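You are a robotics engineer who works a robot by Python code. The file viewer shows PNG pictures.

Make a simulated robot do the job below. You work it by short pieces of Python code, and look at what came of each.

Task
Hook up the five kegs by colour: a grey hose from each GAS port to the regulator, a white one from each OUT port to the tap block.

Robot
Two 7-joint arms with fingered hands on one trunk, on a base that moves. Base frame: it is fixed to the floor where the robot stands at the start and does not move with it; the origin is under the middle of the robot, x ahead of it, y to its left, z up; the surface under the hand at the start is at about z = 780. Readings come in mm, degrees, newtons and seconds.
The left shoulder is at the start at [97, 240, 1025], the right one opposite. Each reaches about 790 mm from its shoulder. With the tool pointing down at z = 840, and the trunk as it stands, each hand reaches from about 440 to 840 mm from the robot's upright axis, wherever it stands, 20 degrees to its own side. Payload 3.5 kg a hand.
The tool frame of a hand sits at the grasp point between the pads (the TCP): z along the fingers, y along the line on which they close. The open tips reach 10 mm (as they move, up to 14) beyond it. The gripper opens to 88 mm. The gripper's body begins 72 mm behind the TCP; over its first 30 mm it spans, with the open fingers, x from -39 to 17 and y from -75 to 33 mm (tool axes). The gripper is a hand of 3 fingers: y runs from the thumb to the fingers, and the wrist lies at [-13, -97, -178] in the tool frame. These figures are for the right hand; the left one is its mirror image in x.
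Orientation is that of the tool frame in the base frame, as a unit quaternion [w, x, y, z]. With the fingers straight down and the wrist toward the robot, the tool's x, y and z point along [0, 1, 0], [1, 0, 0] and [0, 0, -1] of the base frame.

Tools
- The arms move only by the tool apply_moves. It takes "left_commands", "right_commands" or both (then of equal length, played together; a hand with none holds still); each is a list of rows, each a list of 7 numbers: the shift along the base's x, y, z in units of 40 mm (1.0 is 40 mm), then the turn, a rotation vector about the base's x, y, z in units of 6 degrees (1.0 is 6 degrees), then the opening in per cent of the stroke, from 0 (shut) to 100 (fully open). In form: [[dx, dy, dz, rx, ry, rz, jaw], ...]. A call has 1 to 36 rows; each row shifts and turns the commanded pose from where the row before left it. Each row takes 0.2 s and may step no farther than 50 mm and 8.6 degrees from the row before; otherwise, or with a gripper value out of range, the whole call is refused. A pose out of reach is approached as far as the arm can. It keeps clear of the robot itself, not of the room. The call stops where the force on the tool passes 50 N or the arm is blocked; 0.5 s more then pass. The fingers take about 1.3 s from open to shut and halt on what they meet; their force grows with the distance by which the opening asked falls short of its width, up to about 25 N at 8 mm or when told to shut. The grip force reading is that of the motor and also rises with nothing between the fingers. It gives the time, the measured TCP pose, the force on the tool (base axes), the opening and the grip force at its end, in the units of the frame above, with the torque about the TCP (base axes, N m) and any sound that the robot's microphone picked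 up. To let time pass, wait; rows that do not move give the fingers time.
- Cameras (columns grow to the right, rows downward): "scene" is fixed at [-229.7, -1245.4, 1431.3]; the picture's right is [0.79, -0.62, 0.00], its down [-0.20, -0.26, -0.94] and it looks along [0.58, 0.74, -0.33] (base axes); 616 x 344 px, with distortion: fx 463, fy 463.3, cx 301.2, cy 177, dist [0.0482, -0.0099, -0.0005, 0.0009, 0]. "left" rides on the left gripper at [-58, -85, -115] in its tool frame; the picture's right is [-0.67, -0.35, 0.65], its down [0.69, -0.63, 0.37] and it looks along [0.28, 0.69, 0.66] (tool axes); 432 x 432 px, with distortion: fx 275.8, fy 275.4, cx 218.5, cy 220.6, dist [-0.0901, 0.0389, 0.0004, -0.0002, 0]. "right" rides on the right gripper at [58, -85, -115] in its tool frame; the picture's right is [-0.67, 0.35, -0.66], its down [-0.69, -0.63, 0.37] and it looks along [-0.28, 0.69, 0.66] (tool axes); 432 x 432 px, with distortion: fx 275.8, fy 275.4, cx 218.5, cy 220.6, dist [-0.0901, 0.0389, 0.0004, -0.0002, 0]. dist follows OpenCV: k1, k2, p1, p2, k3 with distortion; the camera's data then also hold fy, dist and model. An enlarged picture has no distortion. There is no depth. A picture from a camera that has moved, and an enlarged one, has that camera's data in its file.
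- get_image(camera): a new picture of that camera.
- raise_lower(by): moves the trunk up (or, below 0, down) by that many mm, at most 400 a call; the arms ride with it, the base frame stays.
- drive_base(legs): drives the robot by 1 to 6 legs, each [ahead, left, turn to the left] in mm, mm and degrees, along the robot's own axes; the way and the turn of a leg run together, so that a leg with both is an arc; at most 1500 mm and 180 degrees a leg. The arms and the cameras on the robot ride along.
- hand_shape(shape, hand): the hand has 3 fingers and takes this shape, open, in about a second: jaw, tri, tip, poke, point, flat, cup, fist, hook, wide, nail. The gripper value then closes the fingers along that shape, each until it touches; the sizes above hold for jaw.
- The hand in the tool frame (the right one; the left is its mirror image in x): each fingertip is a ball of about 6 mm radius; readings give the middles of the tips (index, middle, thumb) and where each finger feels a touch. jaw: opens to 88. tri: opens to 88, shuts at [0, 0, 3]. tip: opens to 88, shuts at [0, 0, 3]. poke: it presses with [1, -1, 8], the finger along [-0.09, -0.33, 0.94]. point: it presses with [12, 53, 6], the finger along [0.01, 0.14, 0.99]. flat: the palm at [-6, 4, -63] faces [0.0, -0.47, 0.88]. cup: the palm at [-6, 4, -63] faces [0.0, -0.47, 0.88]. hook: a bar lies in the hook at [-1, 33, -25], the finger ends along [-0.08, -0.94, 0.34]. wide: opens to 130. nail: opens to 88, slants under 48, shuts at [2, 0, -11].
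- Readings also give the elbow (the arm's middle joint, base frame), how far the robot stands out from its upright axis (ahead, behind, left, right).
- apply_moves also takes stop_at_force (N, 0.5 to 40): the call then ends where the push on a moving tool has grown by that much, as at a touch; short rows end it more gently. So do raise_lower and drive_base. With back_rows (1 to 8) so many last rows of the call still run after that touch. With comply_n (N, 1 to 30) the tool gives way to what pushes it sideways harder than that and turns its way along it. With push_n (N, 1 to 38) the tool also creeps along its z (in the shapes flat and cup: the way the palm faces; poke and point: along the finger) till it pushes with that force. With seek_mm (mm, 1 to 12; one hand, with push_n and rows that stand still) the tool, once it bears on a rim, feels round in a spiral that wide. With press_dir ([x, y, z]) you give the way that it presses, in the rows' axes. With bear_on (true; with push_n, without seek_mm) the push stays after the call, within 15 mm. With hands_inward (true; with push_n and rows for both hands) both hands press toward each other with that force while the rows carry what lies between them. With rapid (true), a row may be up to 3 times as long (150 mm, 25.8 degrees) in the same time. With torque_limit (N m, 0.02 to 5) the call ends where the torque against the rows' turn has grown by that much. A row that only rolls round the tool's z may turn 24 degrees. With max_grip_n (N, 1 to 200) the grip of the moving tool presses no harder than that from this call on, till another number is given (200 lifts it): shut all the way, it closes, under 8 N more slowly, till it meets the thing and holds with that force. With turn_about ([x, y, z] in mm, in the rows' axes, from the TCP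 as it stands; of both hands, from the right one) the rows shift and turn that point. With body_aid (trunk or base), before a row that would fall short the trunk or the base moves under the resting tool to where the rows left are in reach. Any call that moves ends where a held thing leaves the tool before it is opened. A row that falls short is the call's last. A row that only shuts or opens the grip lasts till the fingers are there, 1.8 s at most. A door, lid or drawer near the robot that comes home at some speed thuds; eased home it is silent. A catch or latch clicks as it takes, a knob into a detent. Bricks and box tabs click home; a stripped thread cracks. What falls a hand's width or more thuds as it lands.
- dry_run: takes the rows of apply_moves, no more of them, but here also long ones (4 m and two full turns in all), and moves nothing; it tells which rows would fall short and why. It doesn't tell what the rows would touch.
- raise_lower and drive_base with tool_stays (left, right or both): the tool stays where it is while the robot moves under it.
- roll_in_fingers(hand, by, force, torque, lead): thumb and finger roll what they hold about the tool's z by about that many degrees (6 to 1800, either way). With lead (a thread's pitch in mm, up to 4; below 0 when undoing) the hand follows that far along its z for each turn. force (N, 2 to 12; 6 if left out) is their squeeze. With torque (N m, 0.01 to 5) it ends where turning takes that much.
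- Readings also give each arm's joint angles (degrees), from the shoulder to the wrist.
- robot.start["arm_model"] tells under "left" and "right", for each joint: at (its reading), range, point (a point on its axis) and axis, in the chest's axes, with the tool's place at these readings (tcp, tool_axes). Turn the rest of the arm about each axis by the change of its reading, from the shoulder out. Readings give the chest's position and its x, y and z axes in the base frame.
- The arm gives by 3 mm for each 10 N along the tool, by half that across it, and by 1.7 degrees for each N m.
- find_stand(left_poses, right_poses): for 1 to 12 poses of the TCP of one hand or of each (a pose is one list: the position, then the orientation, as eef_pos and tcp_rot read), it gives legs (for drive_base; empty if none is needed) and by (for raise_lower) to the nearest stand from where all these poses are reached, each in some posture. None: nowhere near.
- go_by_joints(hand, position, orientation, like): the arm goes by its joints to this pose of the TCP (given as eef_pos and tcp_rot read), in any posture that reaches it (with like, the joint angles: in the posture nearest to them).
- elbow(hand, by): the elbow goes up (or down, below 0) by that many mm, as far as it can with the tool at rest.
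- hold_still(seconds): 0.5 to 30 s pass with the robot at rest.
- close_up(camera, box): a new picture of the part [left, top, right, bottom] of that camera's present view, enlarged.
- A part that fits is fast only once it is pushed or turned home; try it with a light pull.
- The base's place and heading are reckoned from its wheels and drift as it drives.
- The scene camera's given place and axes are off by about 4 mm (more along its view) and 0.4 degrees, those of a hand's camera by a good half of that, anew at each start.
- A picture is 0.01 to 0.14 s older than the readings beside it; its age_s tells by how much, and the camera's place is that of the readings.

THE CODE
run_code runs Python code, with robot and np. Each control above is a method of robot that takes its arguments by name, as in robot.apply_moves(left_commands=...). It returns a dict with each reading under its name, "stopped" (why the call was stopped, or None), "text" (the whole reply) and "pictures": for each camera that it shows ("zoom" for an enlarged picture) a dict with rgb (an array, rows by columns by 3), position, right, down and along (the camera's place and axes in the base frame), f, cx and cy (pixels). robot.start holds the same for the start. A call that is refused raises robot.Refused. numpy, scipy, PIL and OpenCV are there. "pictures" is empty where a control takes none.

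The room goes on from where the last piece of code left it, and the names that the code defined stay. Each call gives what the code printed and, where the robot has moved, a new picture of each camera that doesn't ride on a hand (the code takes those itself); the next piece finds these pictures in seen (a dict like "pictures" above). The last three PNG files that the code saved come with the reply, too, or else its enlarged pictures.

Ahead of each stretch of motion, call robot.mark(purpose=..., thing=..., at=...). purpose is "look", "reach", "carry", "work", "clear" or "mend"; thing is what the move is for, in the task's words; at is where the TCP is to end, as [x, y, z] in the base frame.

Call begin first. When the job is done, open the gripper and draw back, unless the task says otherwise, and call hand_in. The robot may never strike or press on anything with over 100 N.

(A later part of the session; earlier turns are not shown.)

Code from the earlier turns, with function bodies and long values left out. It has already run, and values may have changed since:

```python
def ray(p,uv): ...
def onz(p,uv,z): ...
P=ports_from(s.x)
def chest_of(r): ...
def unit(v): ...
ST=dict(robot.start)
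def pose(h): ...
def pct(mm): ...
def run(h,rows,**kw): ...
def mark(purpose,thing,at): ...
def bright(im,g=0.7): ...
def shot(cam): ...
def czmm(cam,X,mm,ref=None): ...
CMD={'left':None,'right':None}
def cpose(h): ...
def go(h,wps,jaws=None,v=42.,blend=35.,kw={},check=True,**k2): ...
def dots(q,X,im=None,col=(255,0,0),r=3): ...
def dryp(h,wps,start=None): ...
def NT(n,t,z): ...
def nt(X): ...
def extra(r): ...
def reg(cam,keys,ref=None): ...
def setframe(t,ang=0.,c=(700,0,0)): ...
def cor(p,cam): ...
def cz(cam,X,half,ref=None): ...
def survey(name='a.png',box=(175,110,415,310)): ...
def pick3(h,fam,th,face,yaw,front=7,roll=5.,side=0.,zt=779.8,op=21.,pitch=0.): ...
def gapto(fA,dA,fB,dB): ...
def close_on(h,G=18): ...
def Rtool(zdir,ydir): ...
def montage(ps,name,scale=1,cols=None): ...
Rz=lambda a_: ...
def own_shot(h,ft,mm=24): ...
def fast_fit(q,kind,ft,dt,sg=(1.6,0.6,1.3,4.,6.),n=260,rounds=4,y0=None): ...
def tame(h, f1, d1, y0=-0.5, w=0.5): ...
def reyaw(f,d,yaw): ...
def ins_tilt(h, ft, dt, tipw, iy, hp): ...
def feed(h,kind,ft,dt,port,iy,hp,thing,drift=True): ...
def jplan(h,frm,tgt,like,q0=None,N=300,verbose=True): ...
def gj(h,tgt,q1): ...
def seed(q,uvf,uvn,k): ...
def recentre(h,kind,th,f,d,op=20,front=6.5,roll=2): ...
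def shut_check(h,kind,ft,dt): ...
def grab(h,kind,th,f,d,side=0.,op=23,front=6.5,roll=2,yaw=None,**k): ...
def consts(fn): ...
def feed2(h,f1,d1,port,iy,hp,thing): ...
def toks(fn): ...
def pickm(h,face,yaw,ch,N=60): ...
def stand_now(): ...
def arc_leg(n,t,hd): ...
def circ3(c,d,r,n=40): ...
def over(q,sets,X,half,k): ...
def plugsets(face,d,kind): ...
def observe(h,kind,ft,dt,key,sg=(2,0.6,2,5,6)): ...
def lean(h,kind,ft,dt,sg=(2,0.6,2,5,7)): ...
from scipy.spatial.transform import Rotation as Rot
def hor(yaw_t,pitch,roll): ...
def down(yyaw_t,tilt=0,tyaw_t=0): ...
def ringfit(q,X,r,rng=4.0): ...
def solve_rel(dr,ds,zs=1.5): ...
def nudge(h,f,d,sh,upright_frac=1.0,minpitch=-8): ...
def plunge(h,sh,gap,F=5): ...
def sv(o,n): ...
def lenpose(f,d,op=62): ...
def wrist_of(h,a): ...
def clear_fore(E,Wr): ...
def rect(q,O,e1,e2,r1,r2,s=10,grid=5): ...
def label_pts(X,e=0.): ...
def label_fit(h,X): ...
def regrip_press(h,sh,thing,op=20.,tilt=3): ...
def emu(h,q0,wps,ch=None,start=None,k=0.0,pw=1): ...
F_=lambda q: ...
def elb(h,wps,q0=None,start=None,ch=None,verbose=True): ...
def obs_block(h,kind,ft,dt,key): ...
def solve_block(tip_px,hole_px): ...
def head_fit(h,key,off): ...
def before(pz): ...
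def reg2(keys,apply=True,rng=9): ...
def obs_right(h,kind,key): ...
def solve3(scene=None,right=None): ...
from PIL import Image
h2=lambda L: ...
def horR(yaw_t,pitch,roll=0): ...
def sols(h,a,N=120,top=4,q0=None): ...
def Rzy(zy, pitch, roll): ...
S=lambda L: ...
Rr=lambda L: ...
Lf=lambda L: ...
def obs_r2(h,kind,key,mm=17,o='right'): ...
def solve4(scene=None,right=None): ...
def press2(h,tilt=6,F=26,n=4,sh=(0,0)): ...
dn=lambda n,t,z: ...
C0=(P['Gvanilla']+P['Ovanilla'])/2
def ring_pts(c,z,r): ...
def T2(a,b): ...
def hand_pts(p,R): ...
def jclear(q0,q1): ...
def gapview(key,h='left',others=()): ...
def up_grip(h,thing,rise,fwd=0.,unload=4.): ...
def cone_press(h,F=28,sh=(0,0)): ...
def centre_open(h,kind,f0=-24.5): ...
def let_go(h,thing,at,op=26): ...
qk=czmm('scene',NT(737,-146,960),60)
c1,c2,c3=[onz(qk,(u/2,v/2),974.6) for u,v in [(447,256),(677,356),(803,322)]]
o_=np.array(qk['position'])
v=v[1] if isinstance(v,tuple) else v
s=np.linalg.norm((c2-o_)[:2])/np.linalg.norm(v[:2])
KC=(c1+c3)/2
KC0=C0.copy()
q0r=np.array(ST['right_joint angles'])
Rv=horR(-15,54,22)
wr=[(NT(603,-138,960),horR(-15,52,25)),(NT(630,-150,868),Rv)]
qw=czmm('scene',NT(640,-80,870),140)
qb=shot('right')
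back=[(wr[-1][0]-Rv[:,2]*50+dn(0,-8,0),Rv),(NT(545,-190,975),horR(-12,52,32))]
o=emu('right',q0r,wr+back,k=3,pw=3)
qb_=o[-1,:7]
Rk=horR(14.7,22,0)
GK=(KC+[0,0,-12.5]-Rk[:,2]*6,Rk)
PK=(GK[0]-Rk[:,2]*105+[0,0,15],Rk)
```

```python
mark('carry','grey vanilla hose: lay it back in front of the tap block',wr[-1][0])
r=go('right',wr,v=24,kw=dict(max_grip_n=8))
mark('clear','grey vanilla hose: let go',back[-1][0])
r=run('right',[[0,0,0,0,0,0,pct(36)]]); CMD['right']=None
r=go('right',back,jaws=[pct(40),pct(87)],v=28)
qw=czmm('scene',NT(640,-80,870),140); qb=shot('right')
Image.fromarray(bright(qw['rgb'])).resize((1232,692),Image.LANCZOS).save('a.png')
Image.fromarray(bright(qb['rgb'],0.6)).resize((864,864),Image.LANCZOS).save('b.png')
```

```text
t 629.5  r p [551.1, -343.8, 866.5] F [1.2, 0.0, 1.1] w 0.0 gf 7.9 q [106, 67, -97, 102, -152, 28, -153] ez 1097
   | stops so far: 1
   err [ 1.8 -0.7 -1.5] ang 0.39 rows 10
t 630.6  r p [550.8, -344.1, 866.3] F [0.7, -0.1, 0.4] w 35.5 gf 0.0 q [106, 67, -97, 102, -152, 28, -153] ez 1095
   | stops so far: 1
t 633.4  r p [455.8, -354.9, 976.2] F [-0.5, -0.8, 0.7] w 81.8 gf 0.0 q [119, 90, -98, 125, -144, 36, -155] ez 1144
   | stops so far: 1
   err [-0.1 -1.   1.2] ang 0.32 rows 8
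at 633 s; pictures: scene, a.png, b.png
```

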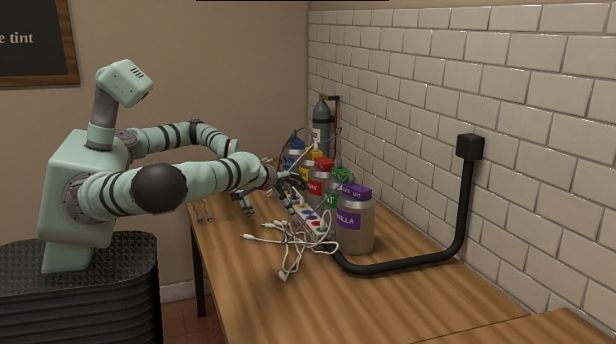

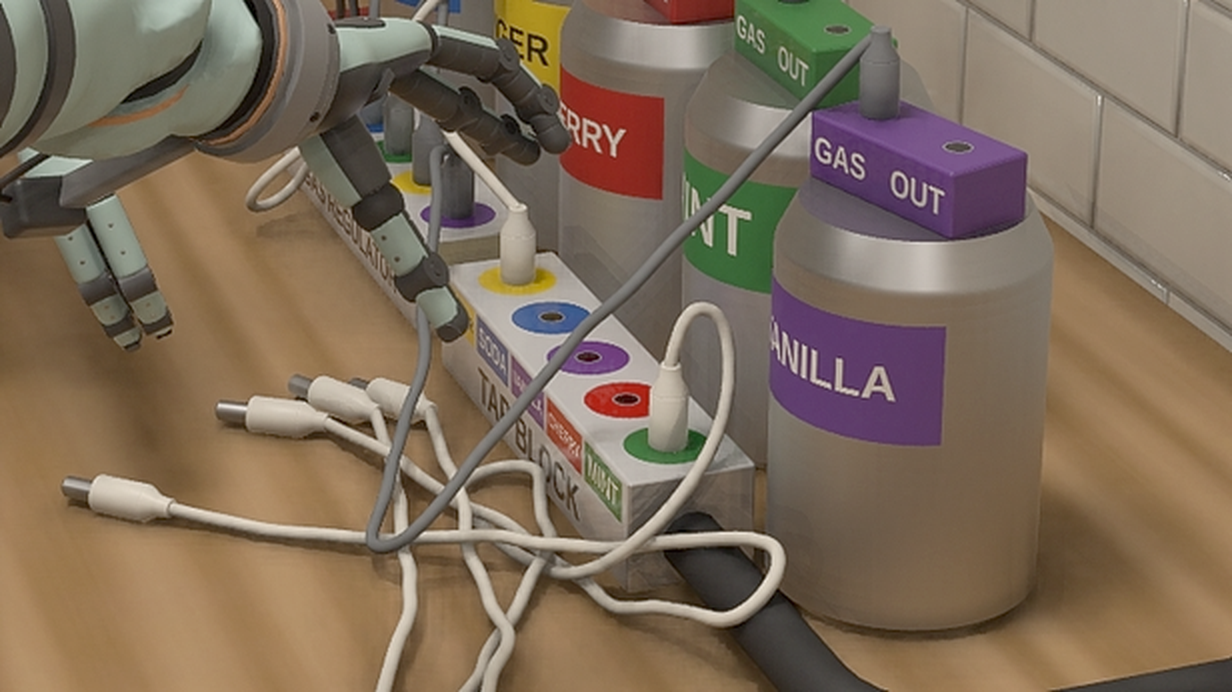

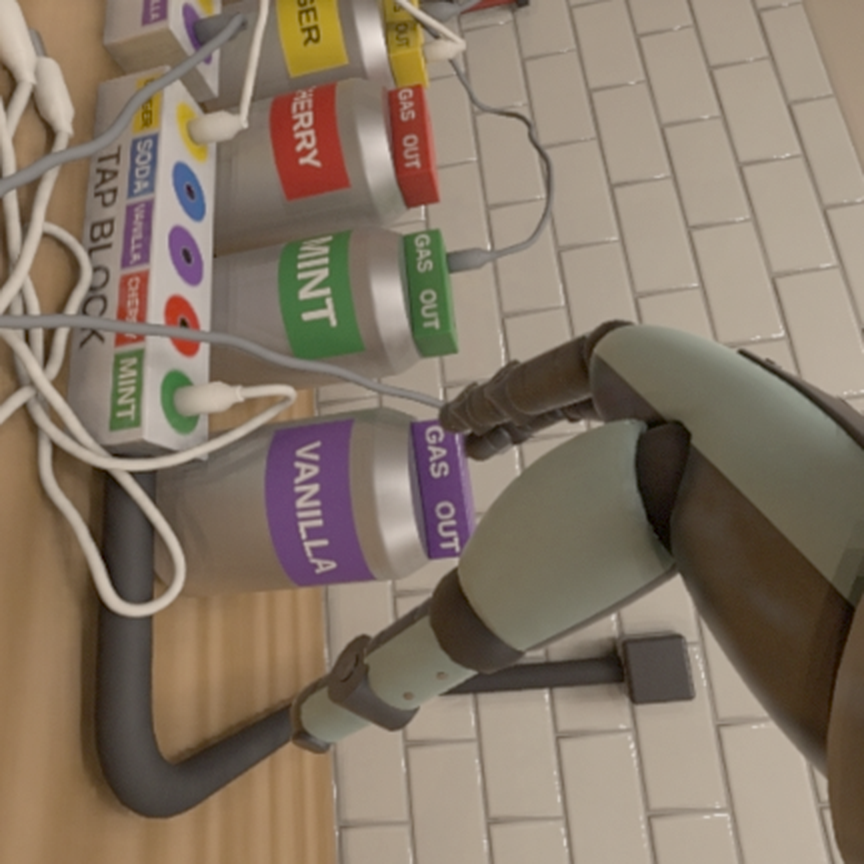

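```python
qk1=jplan('right',None,PK,[116,78,-99,91,-9,29,20],verbose=False); print(qk1)
mark('mend','vanilla keg: take its head to turn it back',GK[0])
gj('right',PK,qk1)
H2=(GK[0]-Rk[:,2]*42,Rk)
if dryp('right',[H2,GK]):
    r=go('right',[H2],jaws=[100],v=22)
qb=czmm('right',KC+[0,0,-10],70); qk=czmm('scene',KC+dn(-20,0,-10),70)
e1=unit(c2-c1); e2=unit(c3-c2)
box=np.array([KC+e1*a_*41+e2*b_*19+[0,0,z_] for a_ in (-1,1) for b_ in (-1,1) for z_ in (0,-26)])
p,R=pose('right'); tips=p+np.array(ST['right_fingertips'])@R.T
im=dots(qb,box,bright(qb['rgb']),r=2); im=dots(qb,tips,im,col=(0,255,0),r=2)
im2=dots(qk,box,bright(qk['rgb']),r=2); im2=dots(qk,tips,im2,col=(0,255,0),r=2)
montage([np.asarray(im),np.asarray(im2)],'a.png',1.8)
print(ST['right_fingertips'])
```

```text
[115.9  77.7 -99.3  90.7  -9.1  29.   20.7]
t 637.0  r p [546.3, -368.5, 1018.3] F [0.3, -0.5, 0.1] w 87.7 gf 0.0 q [111, 78, -94, 91, -13, 29, 23] ez 1135
   | stops so far: 1
v 42 3 every row is in reach
right fingertips at the last pose, as now bent (base frame): [[648.0, -328.0, 959.0], [654.0, -327.0, 972.0], [641.0, -427.0, 965.0]]
t 638.6  r p [604.5, -373.1, 980.0] F [-0.1, -0.3, -0.1] w 87.7 gf 0.1 q [105, 66, -91, 75, -13, 33, 18] ez 1103
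   | stops so far: 1
   err [-0.4  0.1 -0.1] ang 0.55 rows 6
[[5.5, 49.2, 2.2], [-9.7, 50.0, 2.5], [0.4, -50.2, 0.9]]
at 639 s; pictures: scene, a.png
```

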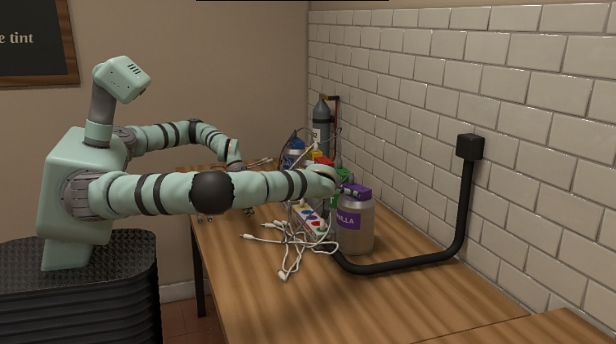

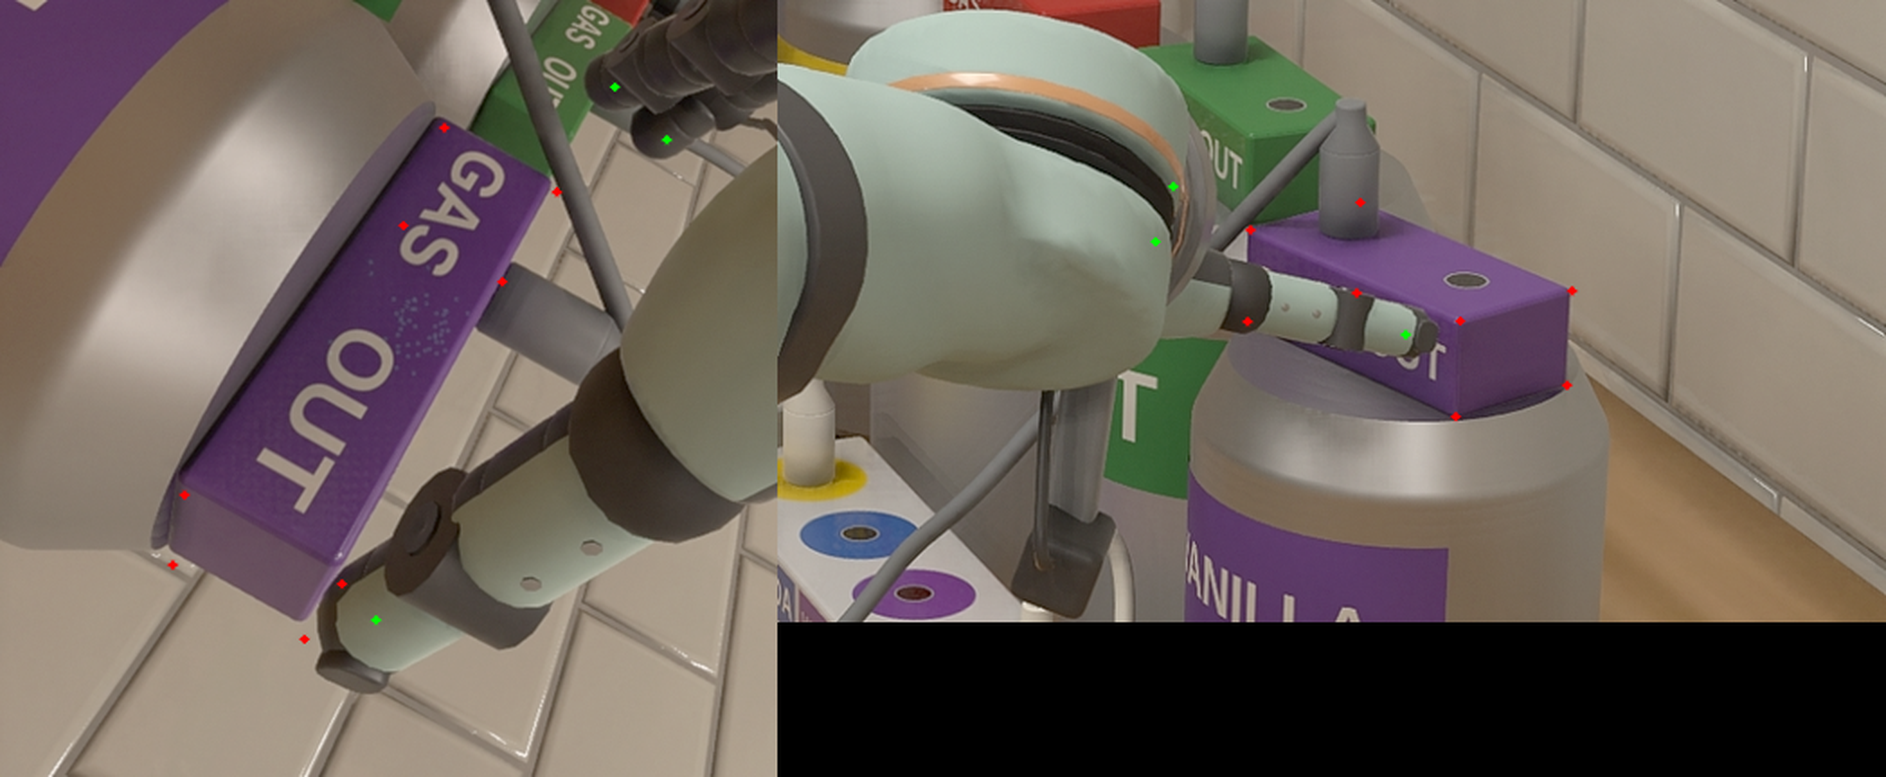

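```python
GK=(GK[0]+Rk[:,1]*2.2,Rk); p,R=pose('right')
v_=GK[0]-p; lat_=Rk[:,1]*(v_@Rk[:,1]); fw_=v_-lat_
rows=[[*((lat_+fw_*0.25)/40).tolist(),0,0,0,100]]+[[*(fw_*0.75/6/40).tolist(),0,0,0,100]]*6
r=run('right',rows,stop_at_force=3); CMD['right']=None
print(R.T@(GK[0]-pose('right')[0]))
qb=czmm('right',KC+[0,0,-10],70); qk=czmm('scene',KC+dn(-20,0,-10),70)
montage([bright(qb['rgb']),bright(qk['rgb'])],'a.png',1.8)
```

```text
t 641.0 stopped in row 7 (right hand): the force on the tool changed by as much as was asked; the commanded pose now lies on the row's line, as far along as the tool got r p [639.8, -373.3, 967.7] F [-0.4, 0.8, 1.2] w 82.6 gf 0.1 q [103, 58, -90, 62, -14, 38, 15] ez 1089
   | right_touch: [[4.3, 42.2, -5.4], -, [-0.2, -41.6, -6.6]]
   | stops so far: 1
[ 1.5 -0.   5. ]
at 641 s; pictures: scene, a.png
```

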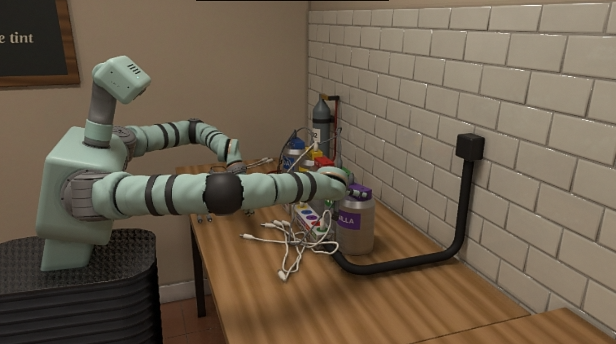

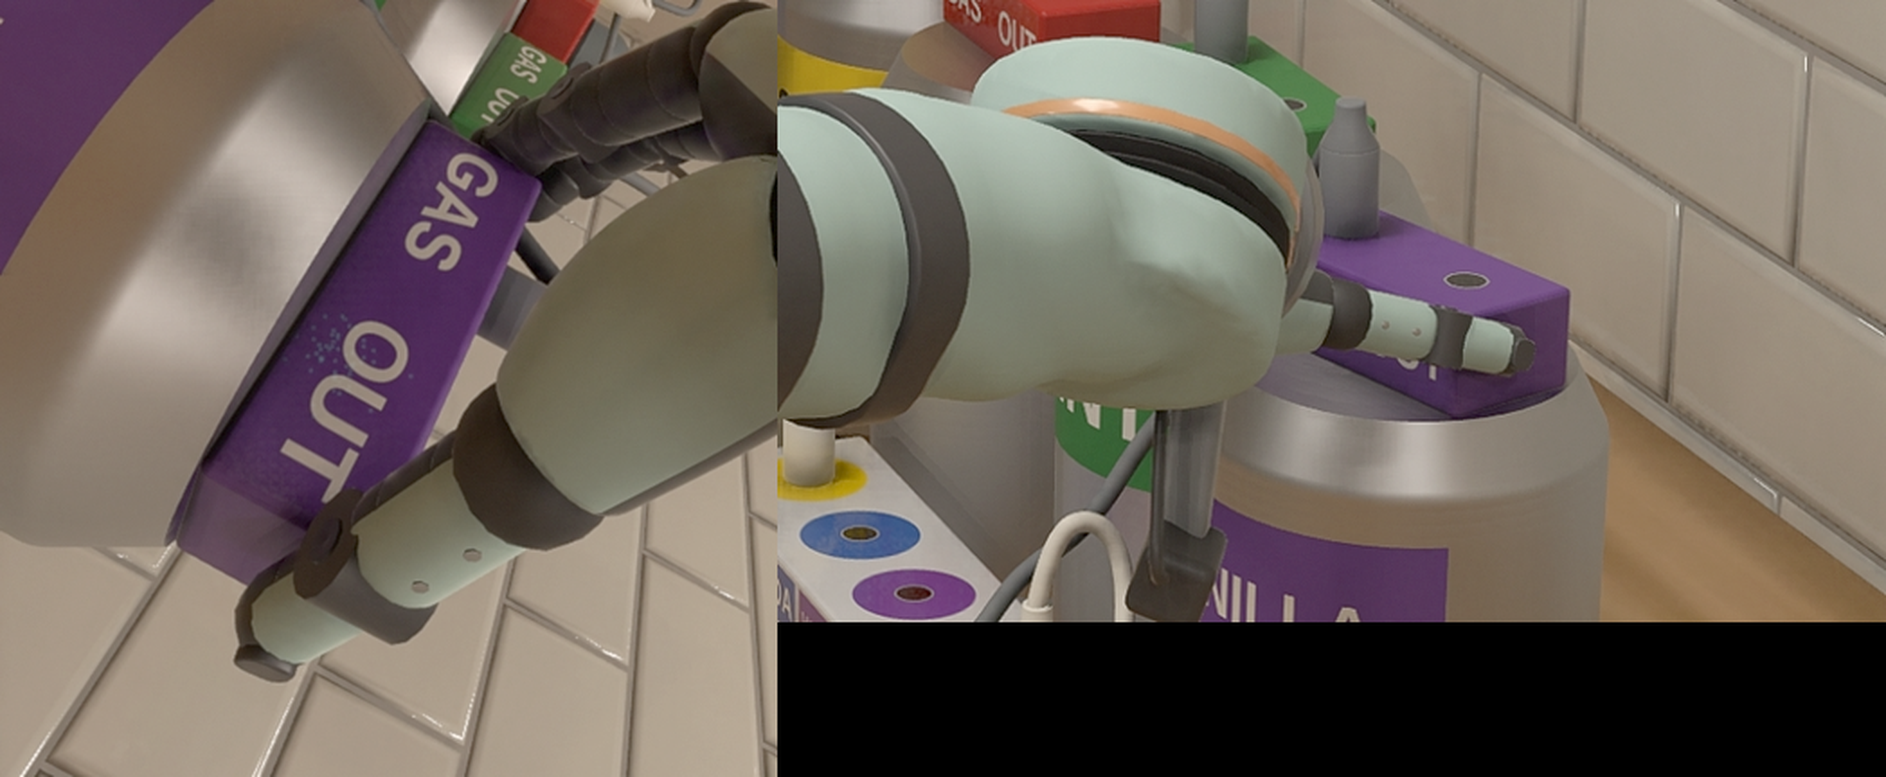

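```python
r=run('right',[[-0.8/40,0,-2.2/40,0,0,0,100]]*2); CMD['right']=None
r=run('right',[[0,0,0,0,0,0,0]],max_grip_n=200); CMD['right']=None
r=run('right',[[0,0,0,0,0,0,0]]*2); CMD['right']=None
print(ST['right_fingertips'],ST['right_ft_torque'])
qb=czmm('right',KC+[0,0,-10],70); qk=czmm('scene',KC+dn(-20,0,-90),130)
montage([bright(qb['rgb']),bright(qk['rgb'])],'a.png',1.8)
```

```text
t 641.9  r p [637.7, -373.9, 964.2] F [-0.9, 0.5, 2.1] w 79.9 gf 0.1 q [103, 58, -90, 64, -14, 37, 15] ez 1086
   | right_touch: [[5.6, 41.9, -5.0], -, -]
   | stops so far: 1
t 642.9  r p [636.2, -374.5, 962.7] F [-0.2, -0.9, 1.6] w 75.9 gf 25.0 q [103, 58, -90, 64, -14, 37, 15] ez 1086
   | right_touch: [[5.1, 42.9, -3.8], [-9.5, 42.0, 3.6], [0.0, -41.2, -5.5]]
   | stops so far: 1
t 643.4  r p [636.3, -374.2, 962.6] F [0.6, -1.4, 0.1] w 74.3 gf 24.7 q [103, 58, -89, 64, -14, 37, 15] ez 1086
   | right_touch: [[4.8, 42.7, -3.4], [-8.7, 42.9, 3.6], [-0.9, -41.1, -4.4]]
   | stops so far: 1
[[5.1, 45.7, 2.5], [-8.4, 47.2, 2.8], [-0.1, -43.8, 1.7]] [0.0, -0.01, 0.06]
at 644 s; pictures: scene, a.png
```

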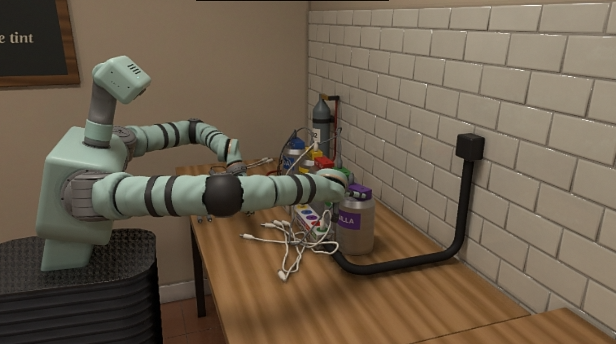

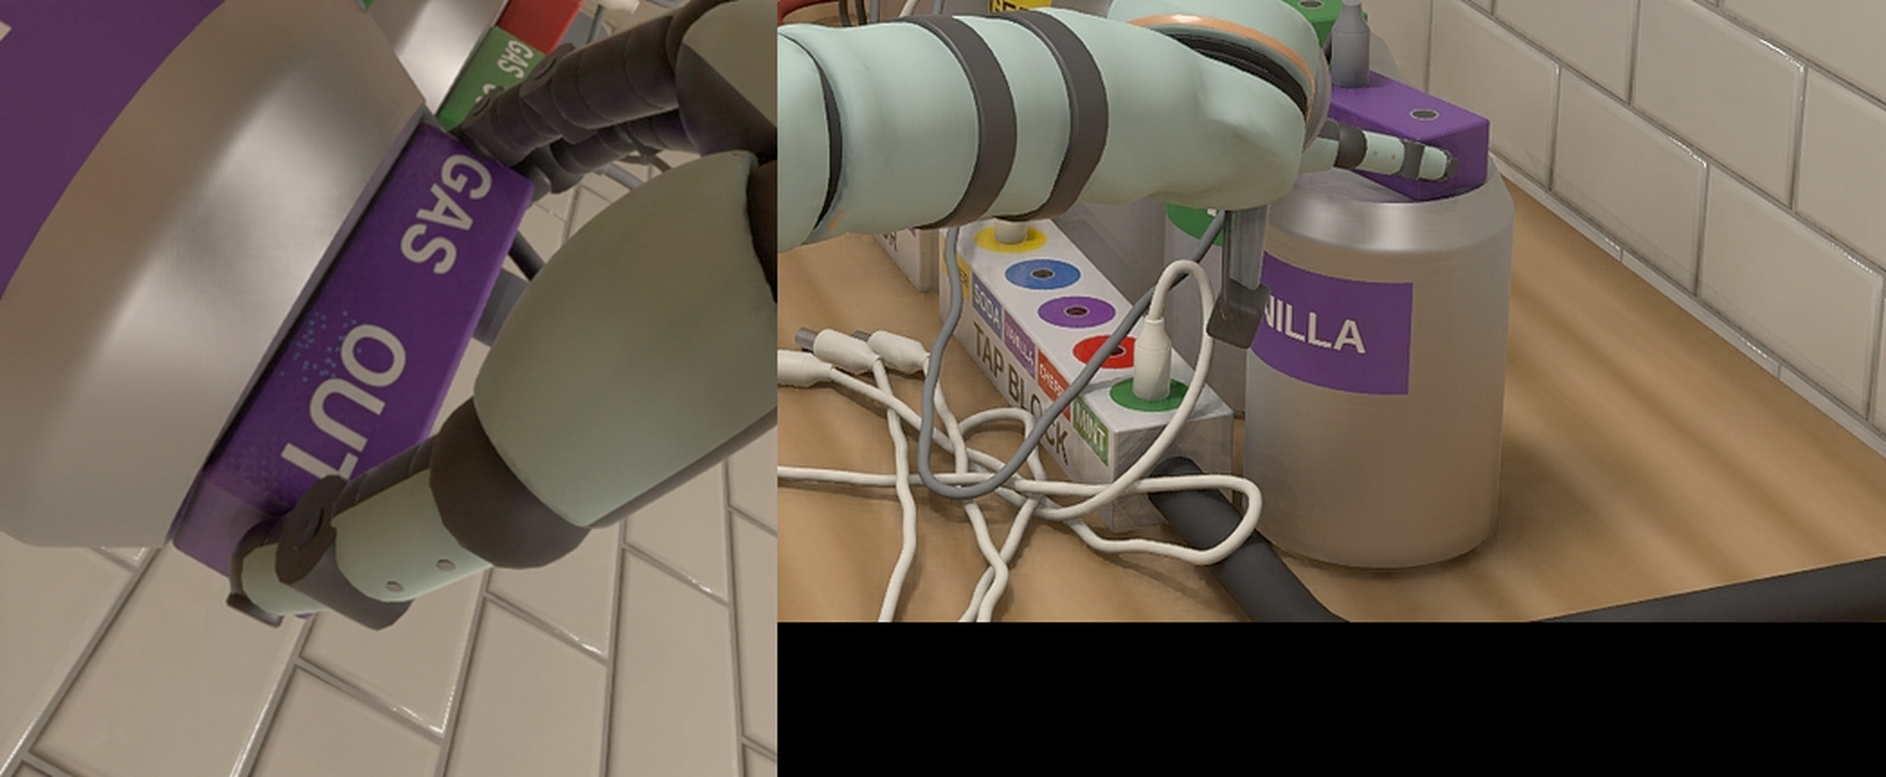

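```python
KH=KC+Rk[:,1]*2.2; p,R=pose('right'); tot=KC0-KH; tot[2]=0; print(tot)
mark('mend','vanilla keg: turn and move it back to its place',p+tot)
N_=14
rows=[[0,0,2.5/40,0,0,0,0]]*2+[[tot[0]/N_/40,tot[1]/N_/40,0,0,0,-41/N_/6,0]]*4
r=run('right',rows,turn_about=(KH-p).tolist()); CMD['right']=None
print(ST['right_ft_torque'],ST['right_fingertips'])
qb=czmm('right',KC+[0,0,-10],70); qk=czmm('scene',KC+dn(-20,0,-90),130)
im2=dots(qk,np.vstack([ring_pts(KC0,780,58)]),bright(qk['rgb']),r=1)
montage([bright(qb['rgb']),np.asarray(im2)],'a.png',1.8)
```

```text
[ -2.5 -34.3   0. ]
t 645.1  r p [639.5, -381.2, 966.7] F [3.4, 2.4, -8.1] w 73.7 gf 24.8 q [107, 61, -95, 74, -10, 16, 29] ez 1106
   | right_touch: [[5.6, 44.2, -3.9], [-8.6, 44.1, 3.8], [1.5, -40.6, -2.1]]
   | stops so far: 1
[-0.02, -0.02, 0.11] [[6.3, 46.8, 2.9], [-8.0, 46.6, 2.6], [2.7, -44.0, 1.7]]
at 645 s; pictures: scene, a.png
```

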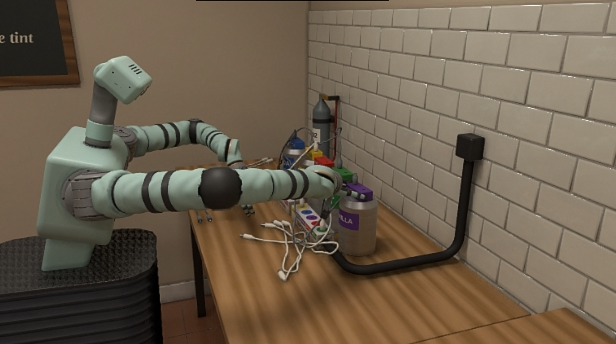

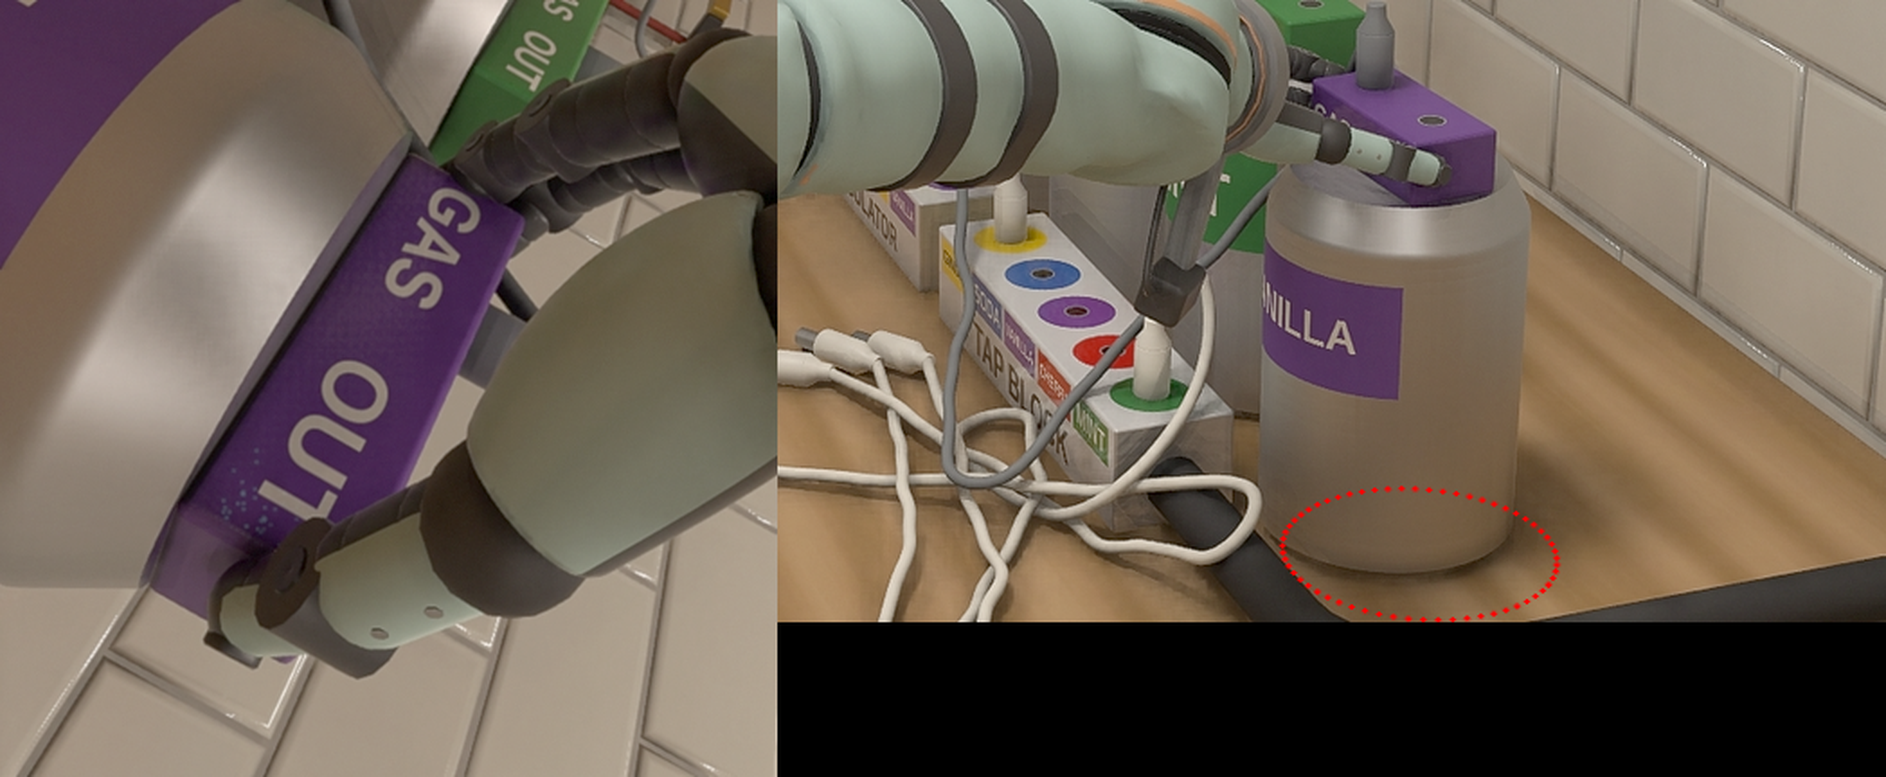

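```python
p1,R1=cpose('right'); c1_=KH+tot*4/14
def kp(s,dz=0): 
    Rr=Rot.from_euler('z',-41*s,degrees=True).as_matrix(); return (c1_+tot*s+Rr@(p1-c1_)+[0,0,dz],Rr@R1)
wr=[kp(3/14),kp(6/14),kp(10/14,-1)]
o=emu('right',np.array(ST['right_joint angles']),wr,k=3,pw=3); print(o[:,:7].round())
if dryp('right',wr):
    r=go('right',wr,v=10,blend=8)
    r=run('right',[[0,0,-2/40,0,0,0,0]]*2); CMD['right']=None
print(ST['right_ft_torque'],ST['right_fingertips'])
qb=czmm('right',KC0+[0,0,-10],70); qk=czmm('scene',KC0+dn(-20,0,-90),130)
im2=dots(qk,np.vstack([ring_pts(KC0,780,58),P['Gvanilla'],P['Ovanilla']]),bright(qk['rgb']),r=1)
montage([bright(qb['rgb']),np.asarray(im2)],'a.png',1.8)
```

```text
[[ 108.   61.  -97.   75.   -9.   11.   32.]
 [ 110.   61. -100.   77.   -8.    6.   36.]
 [ 112.   60. -103.   78.   -6.    2.   39.]
 [ 115.   60. -107.   79.   -4.   -3.   42.]
 [ 117.   59. -110.   80.   -1.   -7.   44.]
 [ 119.   58. -113.   81.    3.  -12.   46.]
 [ 120.   57. -115.   82.    6.  -15.   47.]
 [ 121.   56. -117.   82.    9.  -18.   47.]
 [ 123.   55. -118.   82.   13.  -21.   48.]
 [ 123.   54. -119.   82.   16.  -24.   48.]
 [ 124.   53. -120.   82.   19.  -27.   48.]]
v 42 4 every row is in reach
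right fingertips at the last pose, as now bent (base frame): [[672.0, -368.0, 959.0], [676.0, -372.0, 972.0], [608.0, -433.0, 964.0]]
t 649.3  r p [639.7, -399.4, 965.4] F [3.6, 2.5, -4.7] w 73.8 gf 25.2 q [124, 54, -120, 84, 19, -27, 48] ez 1166
   | right_touch: [[6.2, 43.8, -3.9], [-8.3, 43.9, 3.2], [1.8, -40.1, -1.5]]
   | stops so far: 1
   err [-0.4  2.1 -0.3] ang 0.24 rows 19
t 650.0  r p [640.6, -398.5, 964.1] F [2.0, 3.3, -0.3] w 73.8 gf 25.3 q [124, 54, -120, 83, 18, -27, 49] ez 1168
   | right_touch: [[5.3, 43.6, -4.5], [-8.8, 44.9, 3.4], [-0.1, -40.0, -1.2]]
   | stops so far: 1
[0.04, -0.05, 0.1] [[4.3, 48.0, 1.9], [-9.0, 47.8, 2.3], [-0.2, -42.9, 2.5]]
at 650 s; pictures: scene, a.png
```

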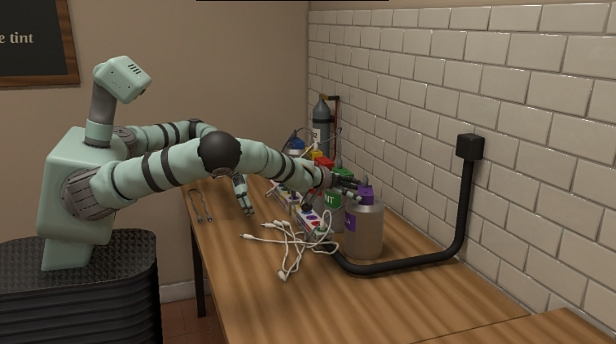

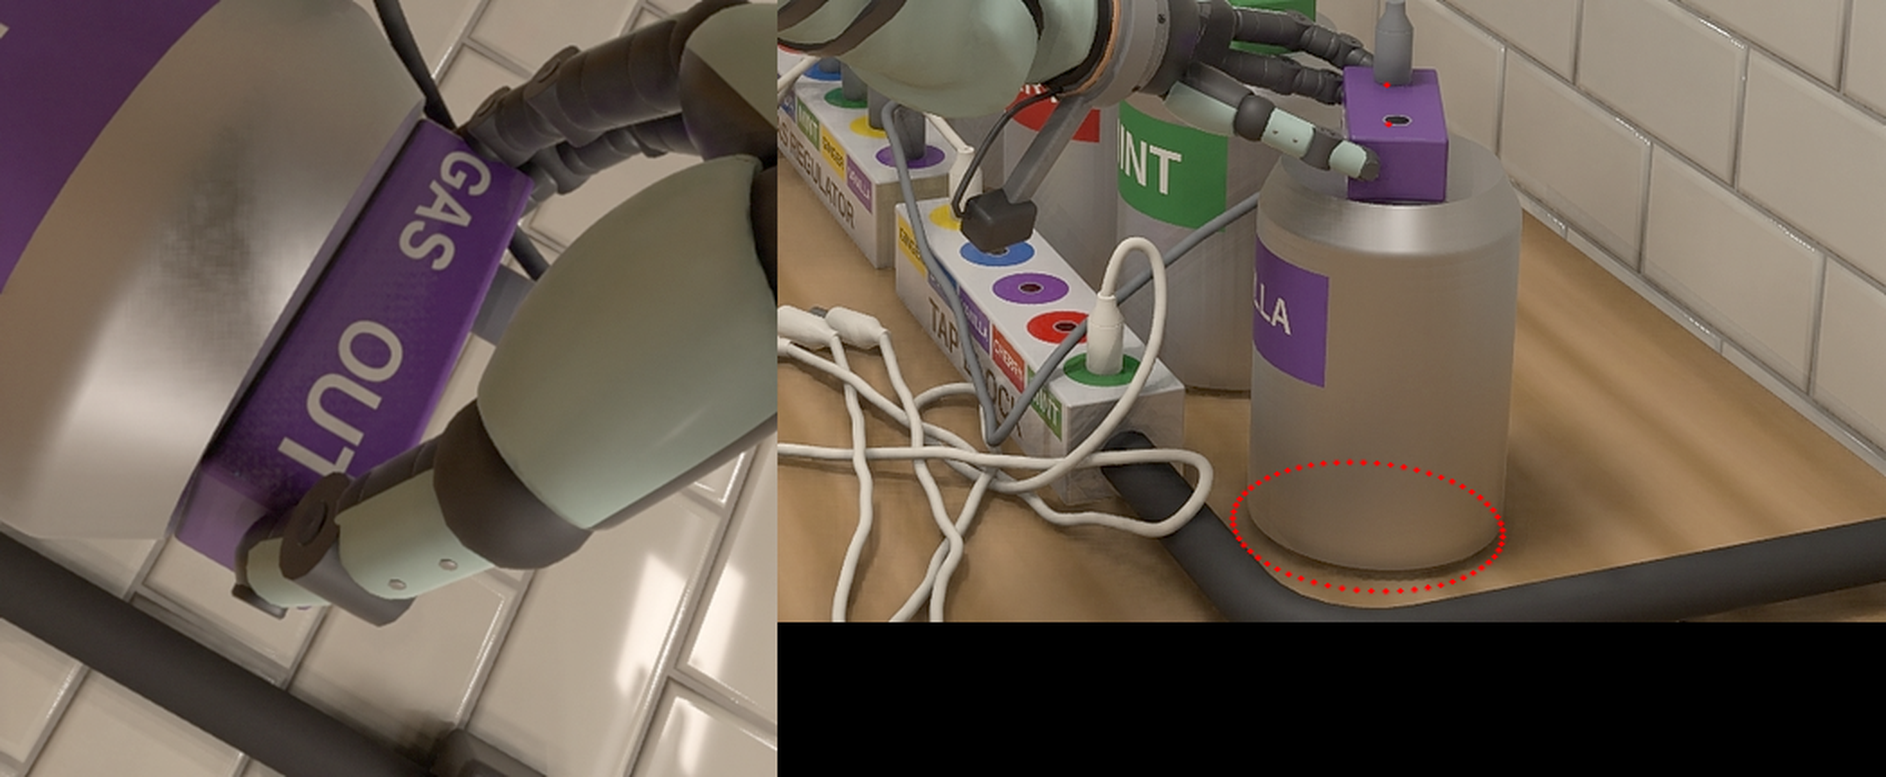

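```python
p,R=pose('right'); tg=(p-R[:,2]*95+[0,0,5],R)
mark('clear','vanilla keg: let go',tg[0])
r=run('right',[[0.4/40,0.8/40,0,0,0,0,100]]*2+[[0,0,0,0,0,0,100]]); CMD['right']=None
r=go('right',[tg],jaws=[100],v=20)
qk=czmm('scene',NT(660,-110,880),150); qb=shot('right')
im2=dots(qk,np.vstack([P['Gvanilla'],P['Ovanilla']]),bright(qk['rgb']),r=1)
Image.fromarray(np.asarray(im2)).resize((1232,692),Image.LANCZOS).save('a.png')
Image.fromarray(bright(qb['rgb'],0.6)).resize((864,864),Image.LANCZOS).save('b.png')
```

```text
t 652.0  r p [638.4, -397.9, 962.2] F [0.0, 1.0, 0.8] w 81.0 gf 0.1 q [124, 54, -119, 83, 18, -27, 49] ez 1162
   | right_touch: [[5.4, 42.8, -3.8], -, -]
   | stops so far: 1
t 654.1  r p [577.9, -337.4, 1005.2] F [-0.1, -0.9, -0.2] w 82.0 gf 0.0 q [136, 59, -122, 105, 30, -42, 50] ez 1216
   | stops so far: 1
   err [-0.4 -1.   0.1] ang 0.19 rows 7
at 654 s; pictures: scene, a.png, b.png
```

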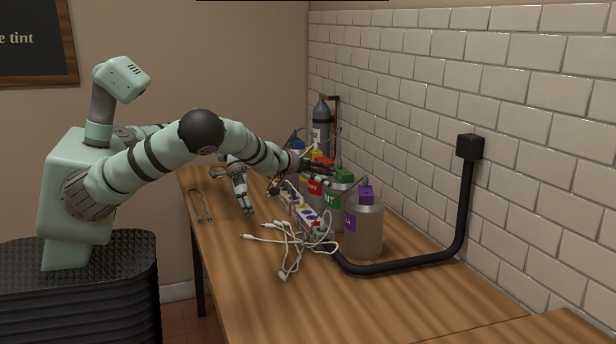

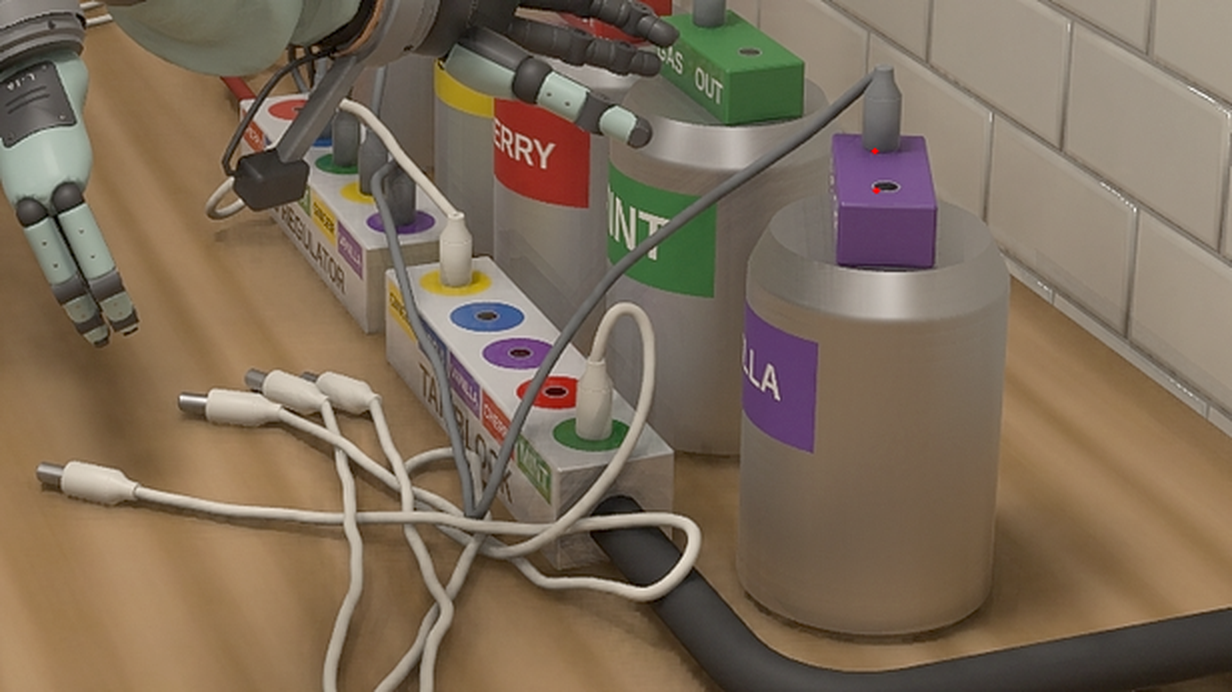

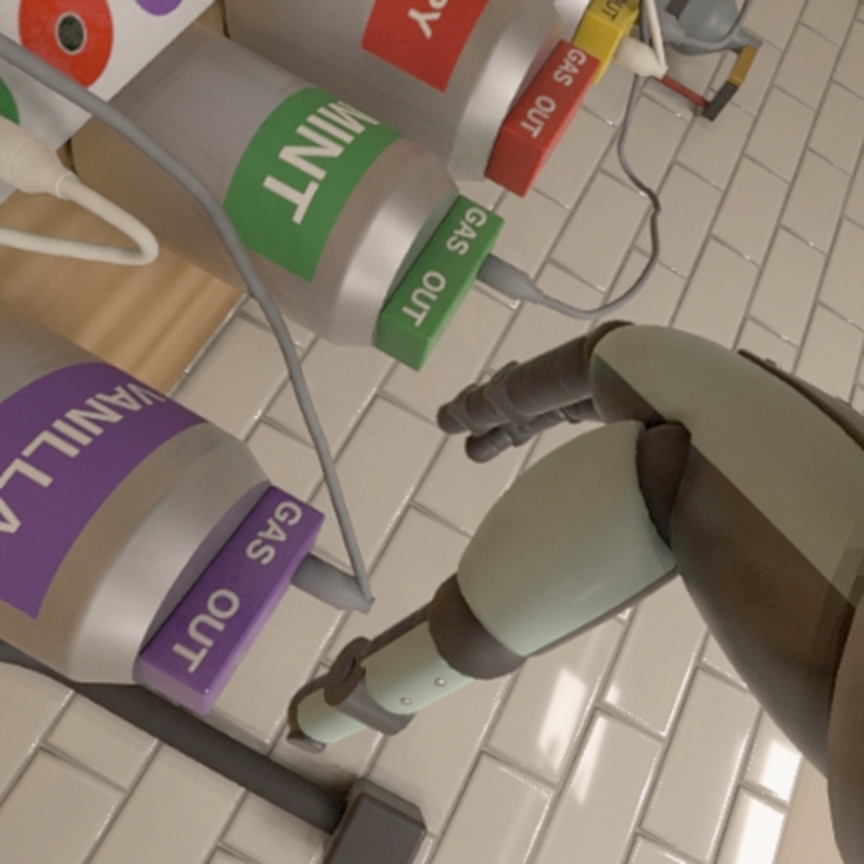

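```python
qk=czmm('scene',KC0,30); qw=czmm('scene',NT(520,40,790),45); ql=czmm('left',NT(525,45,788),60)
Image.fromarray(bright(qk['rgb'])).resize((1232,692),Image.LANCZOS).save('a.png')
montage([bright(qw['rgb']),bright(ql['rgb'])],'b.png',1.8)
```

```text
at 654 s; pictures: a.png, b.png
```

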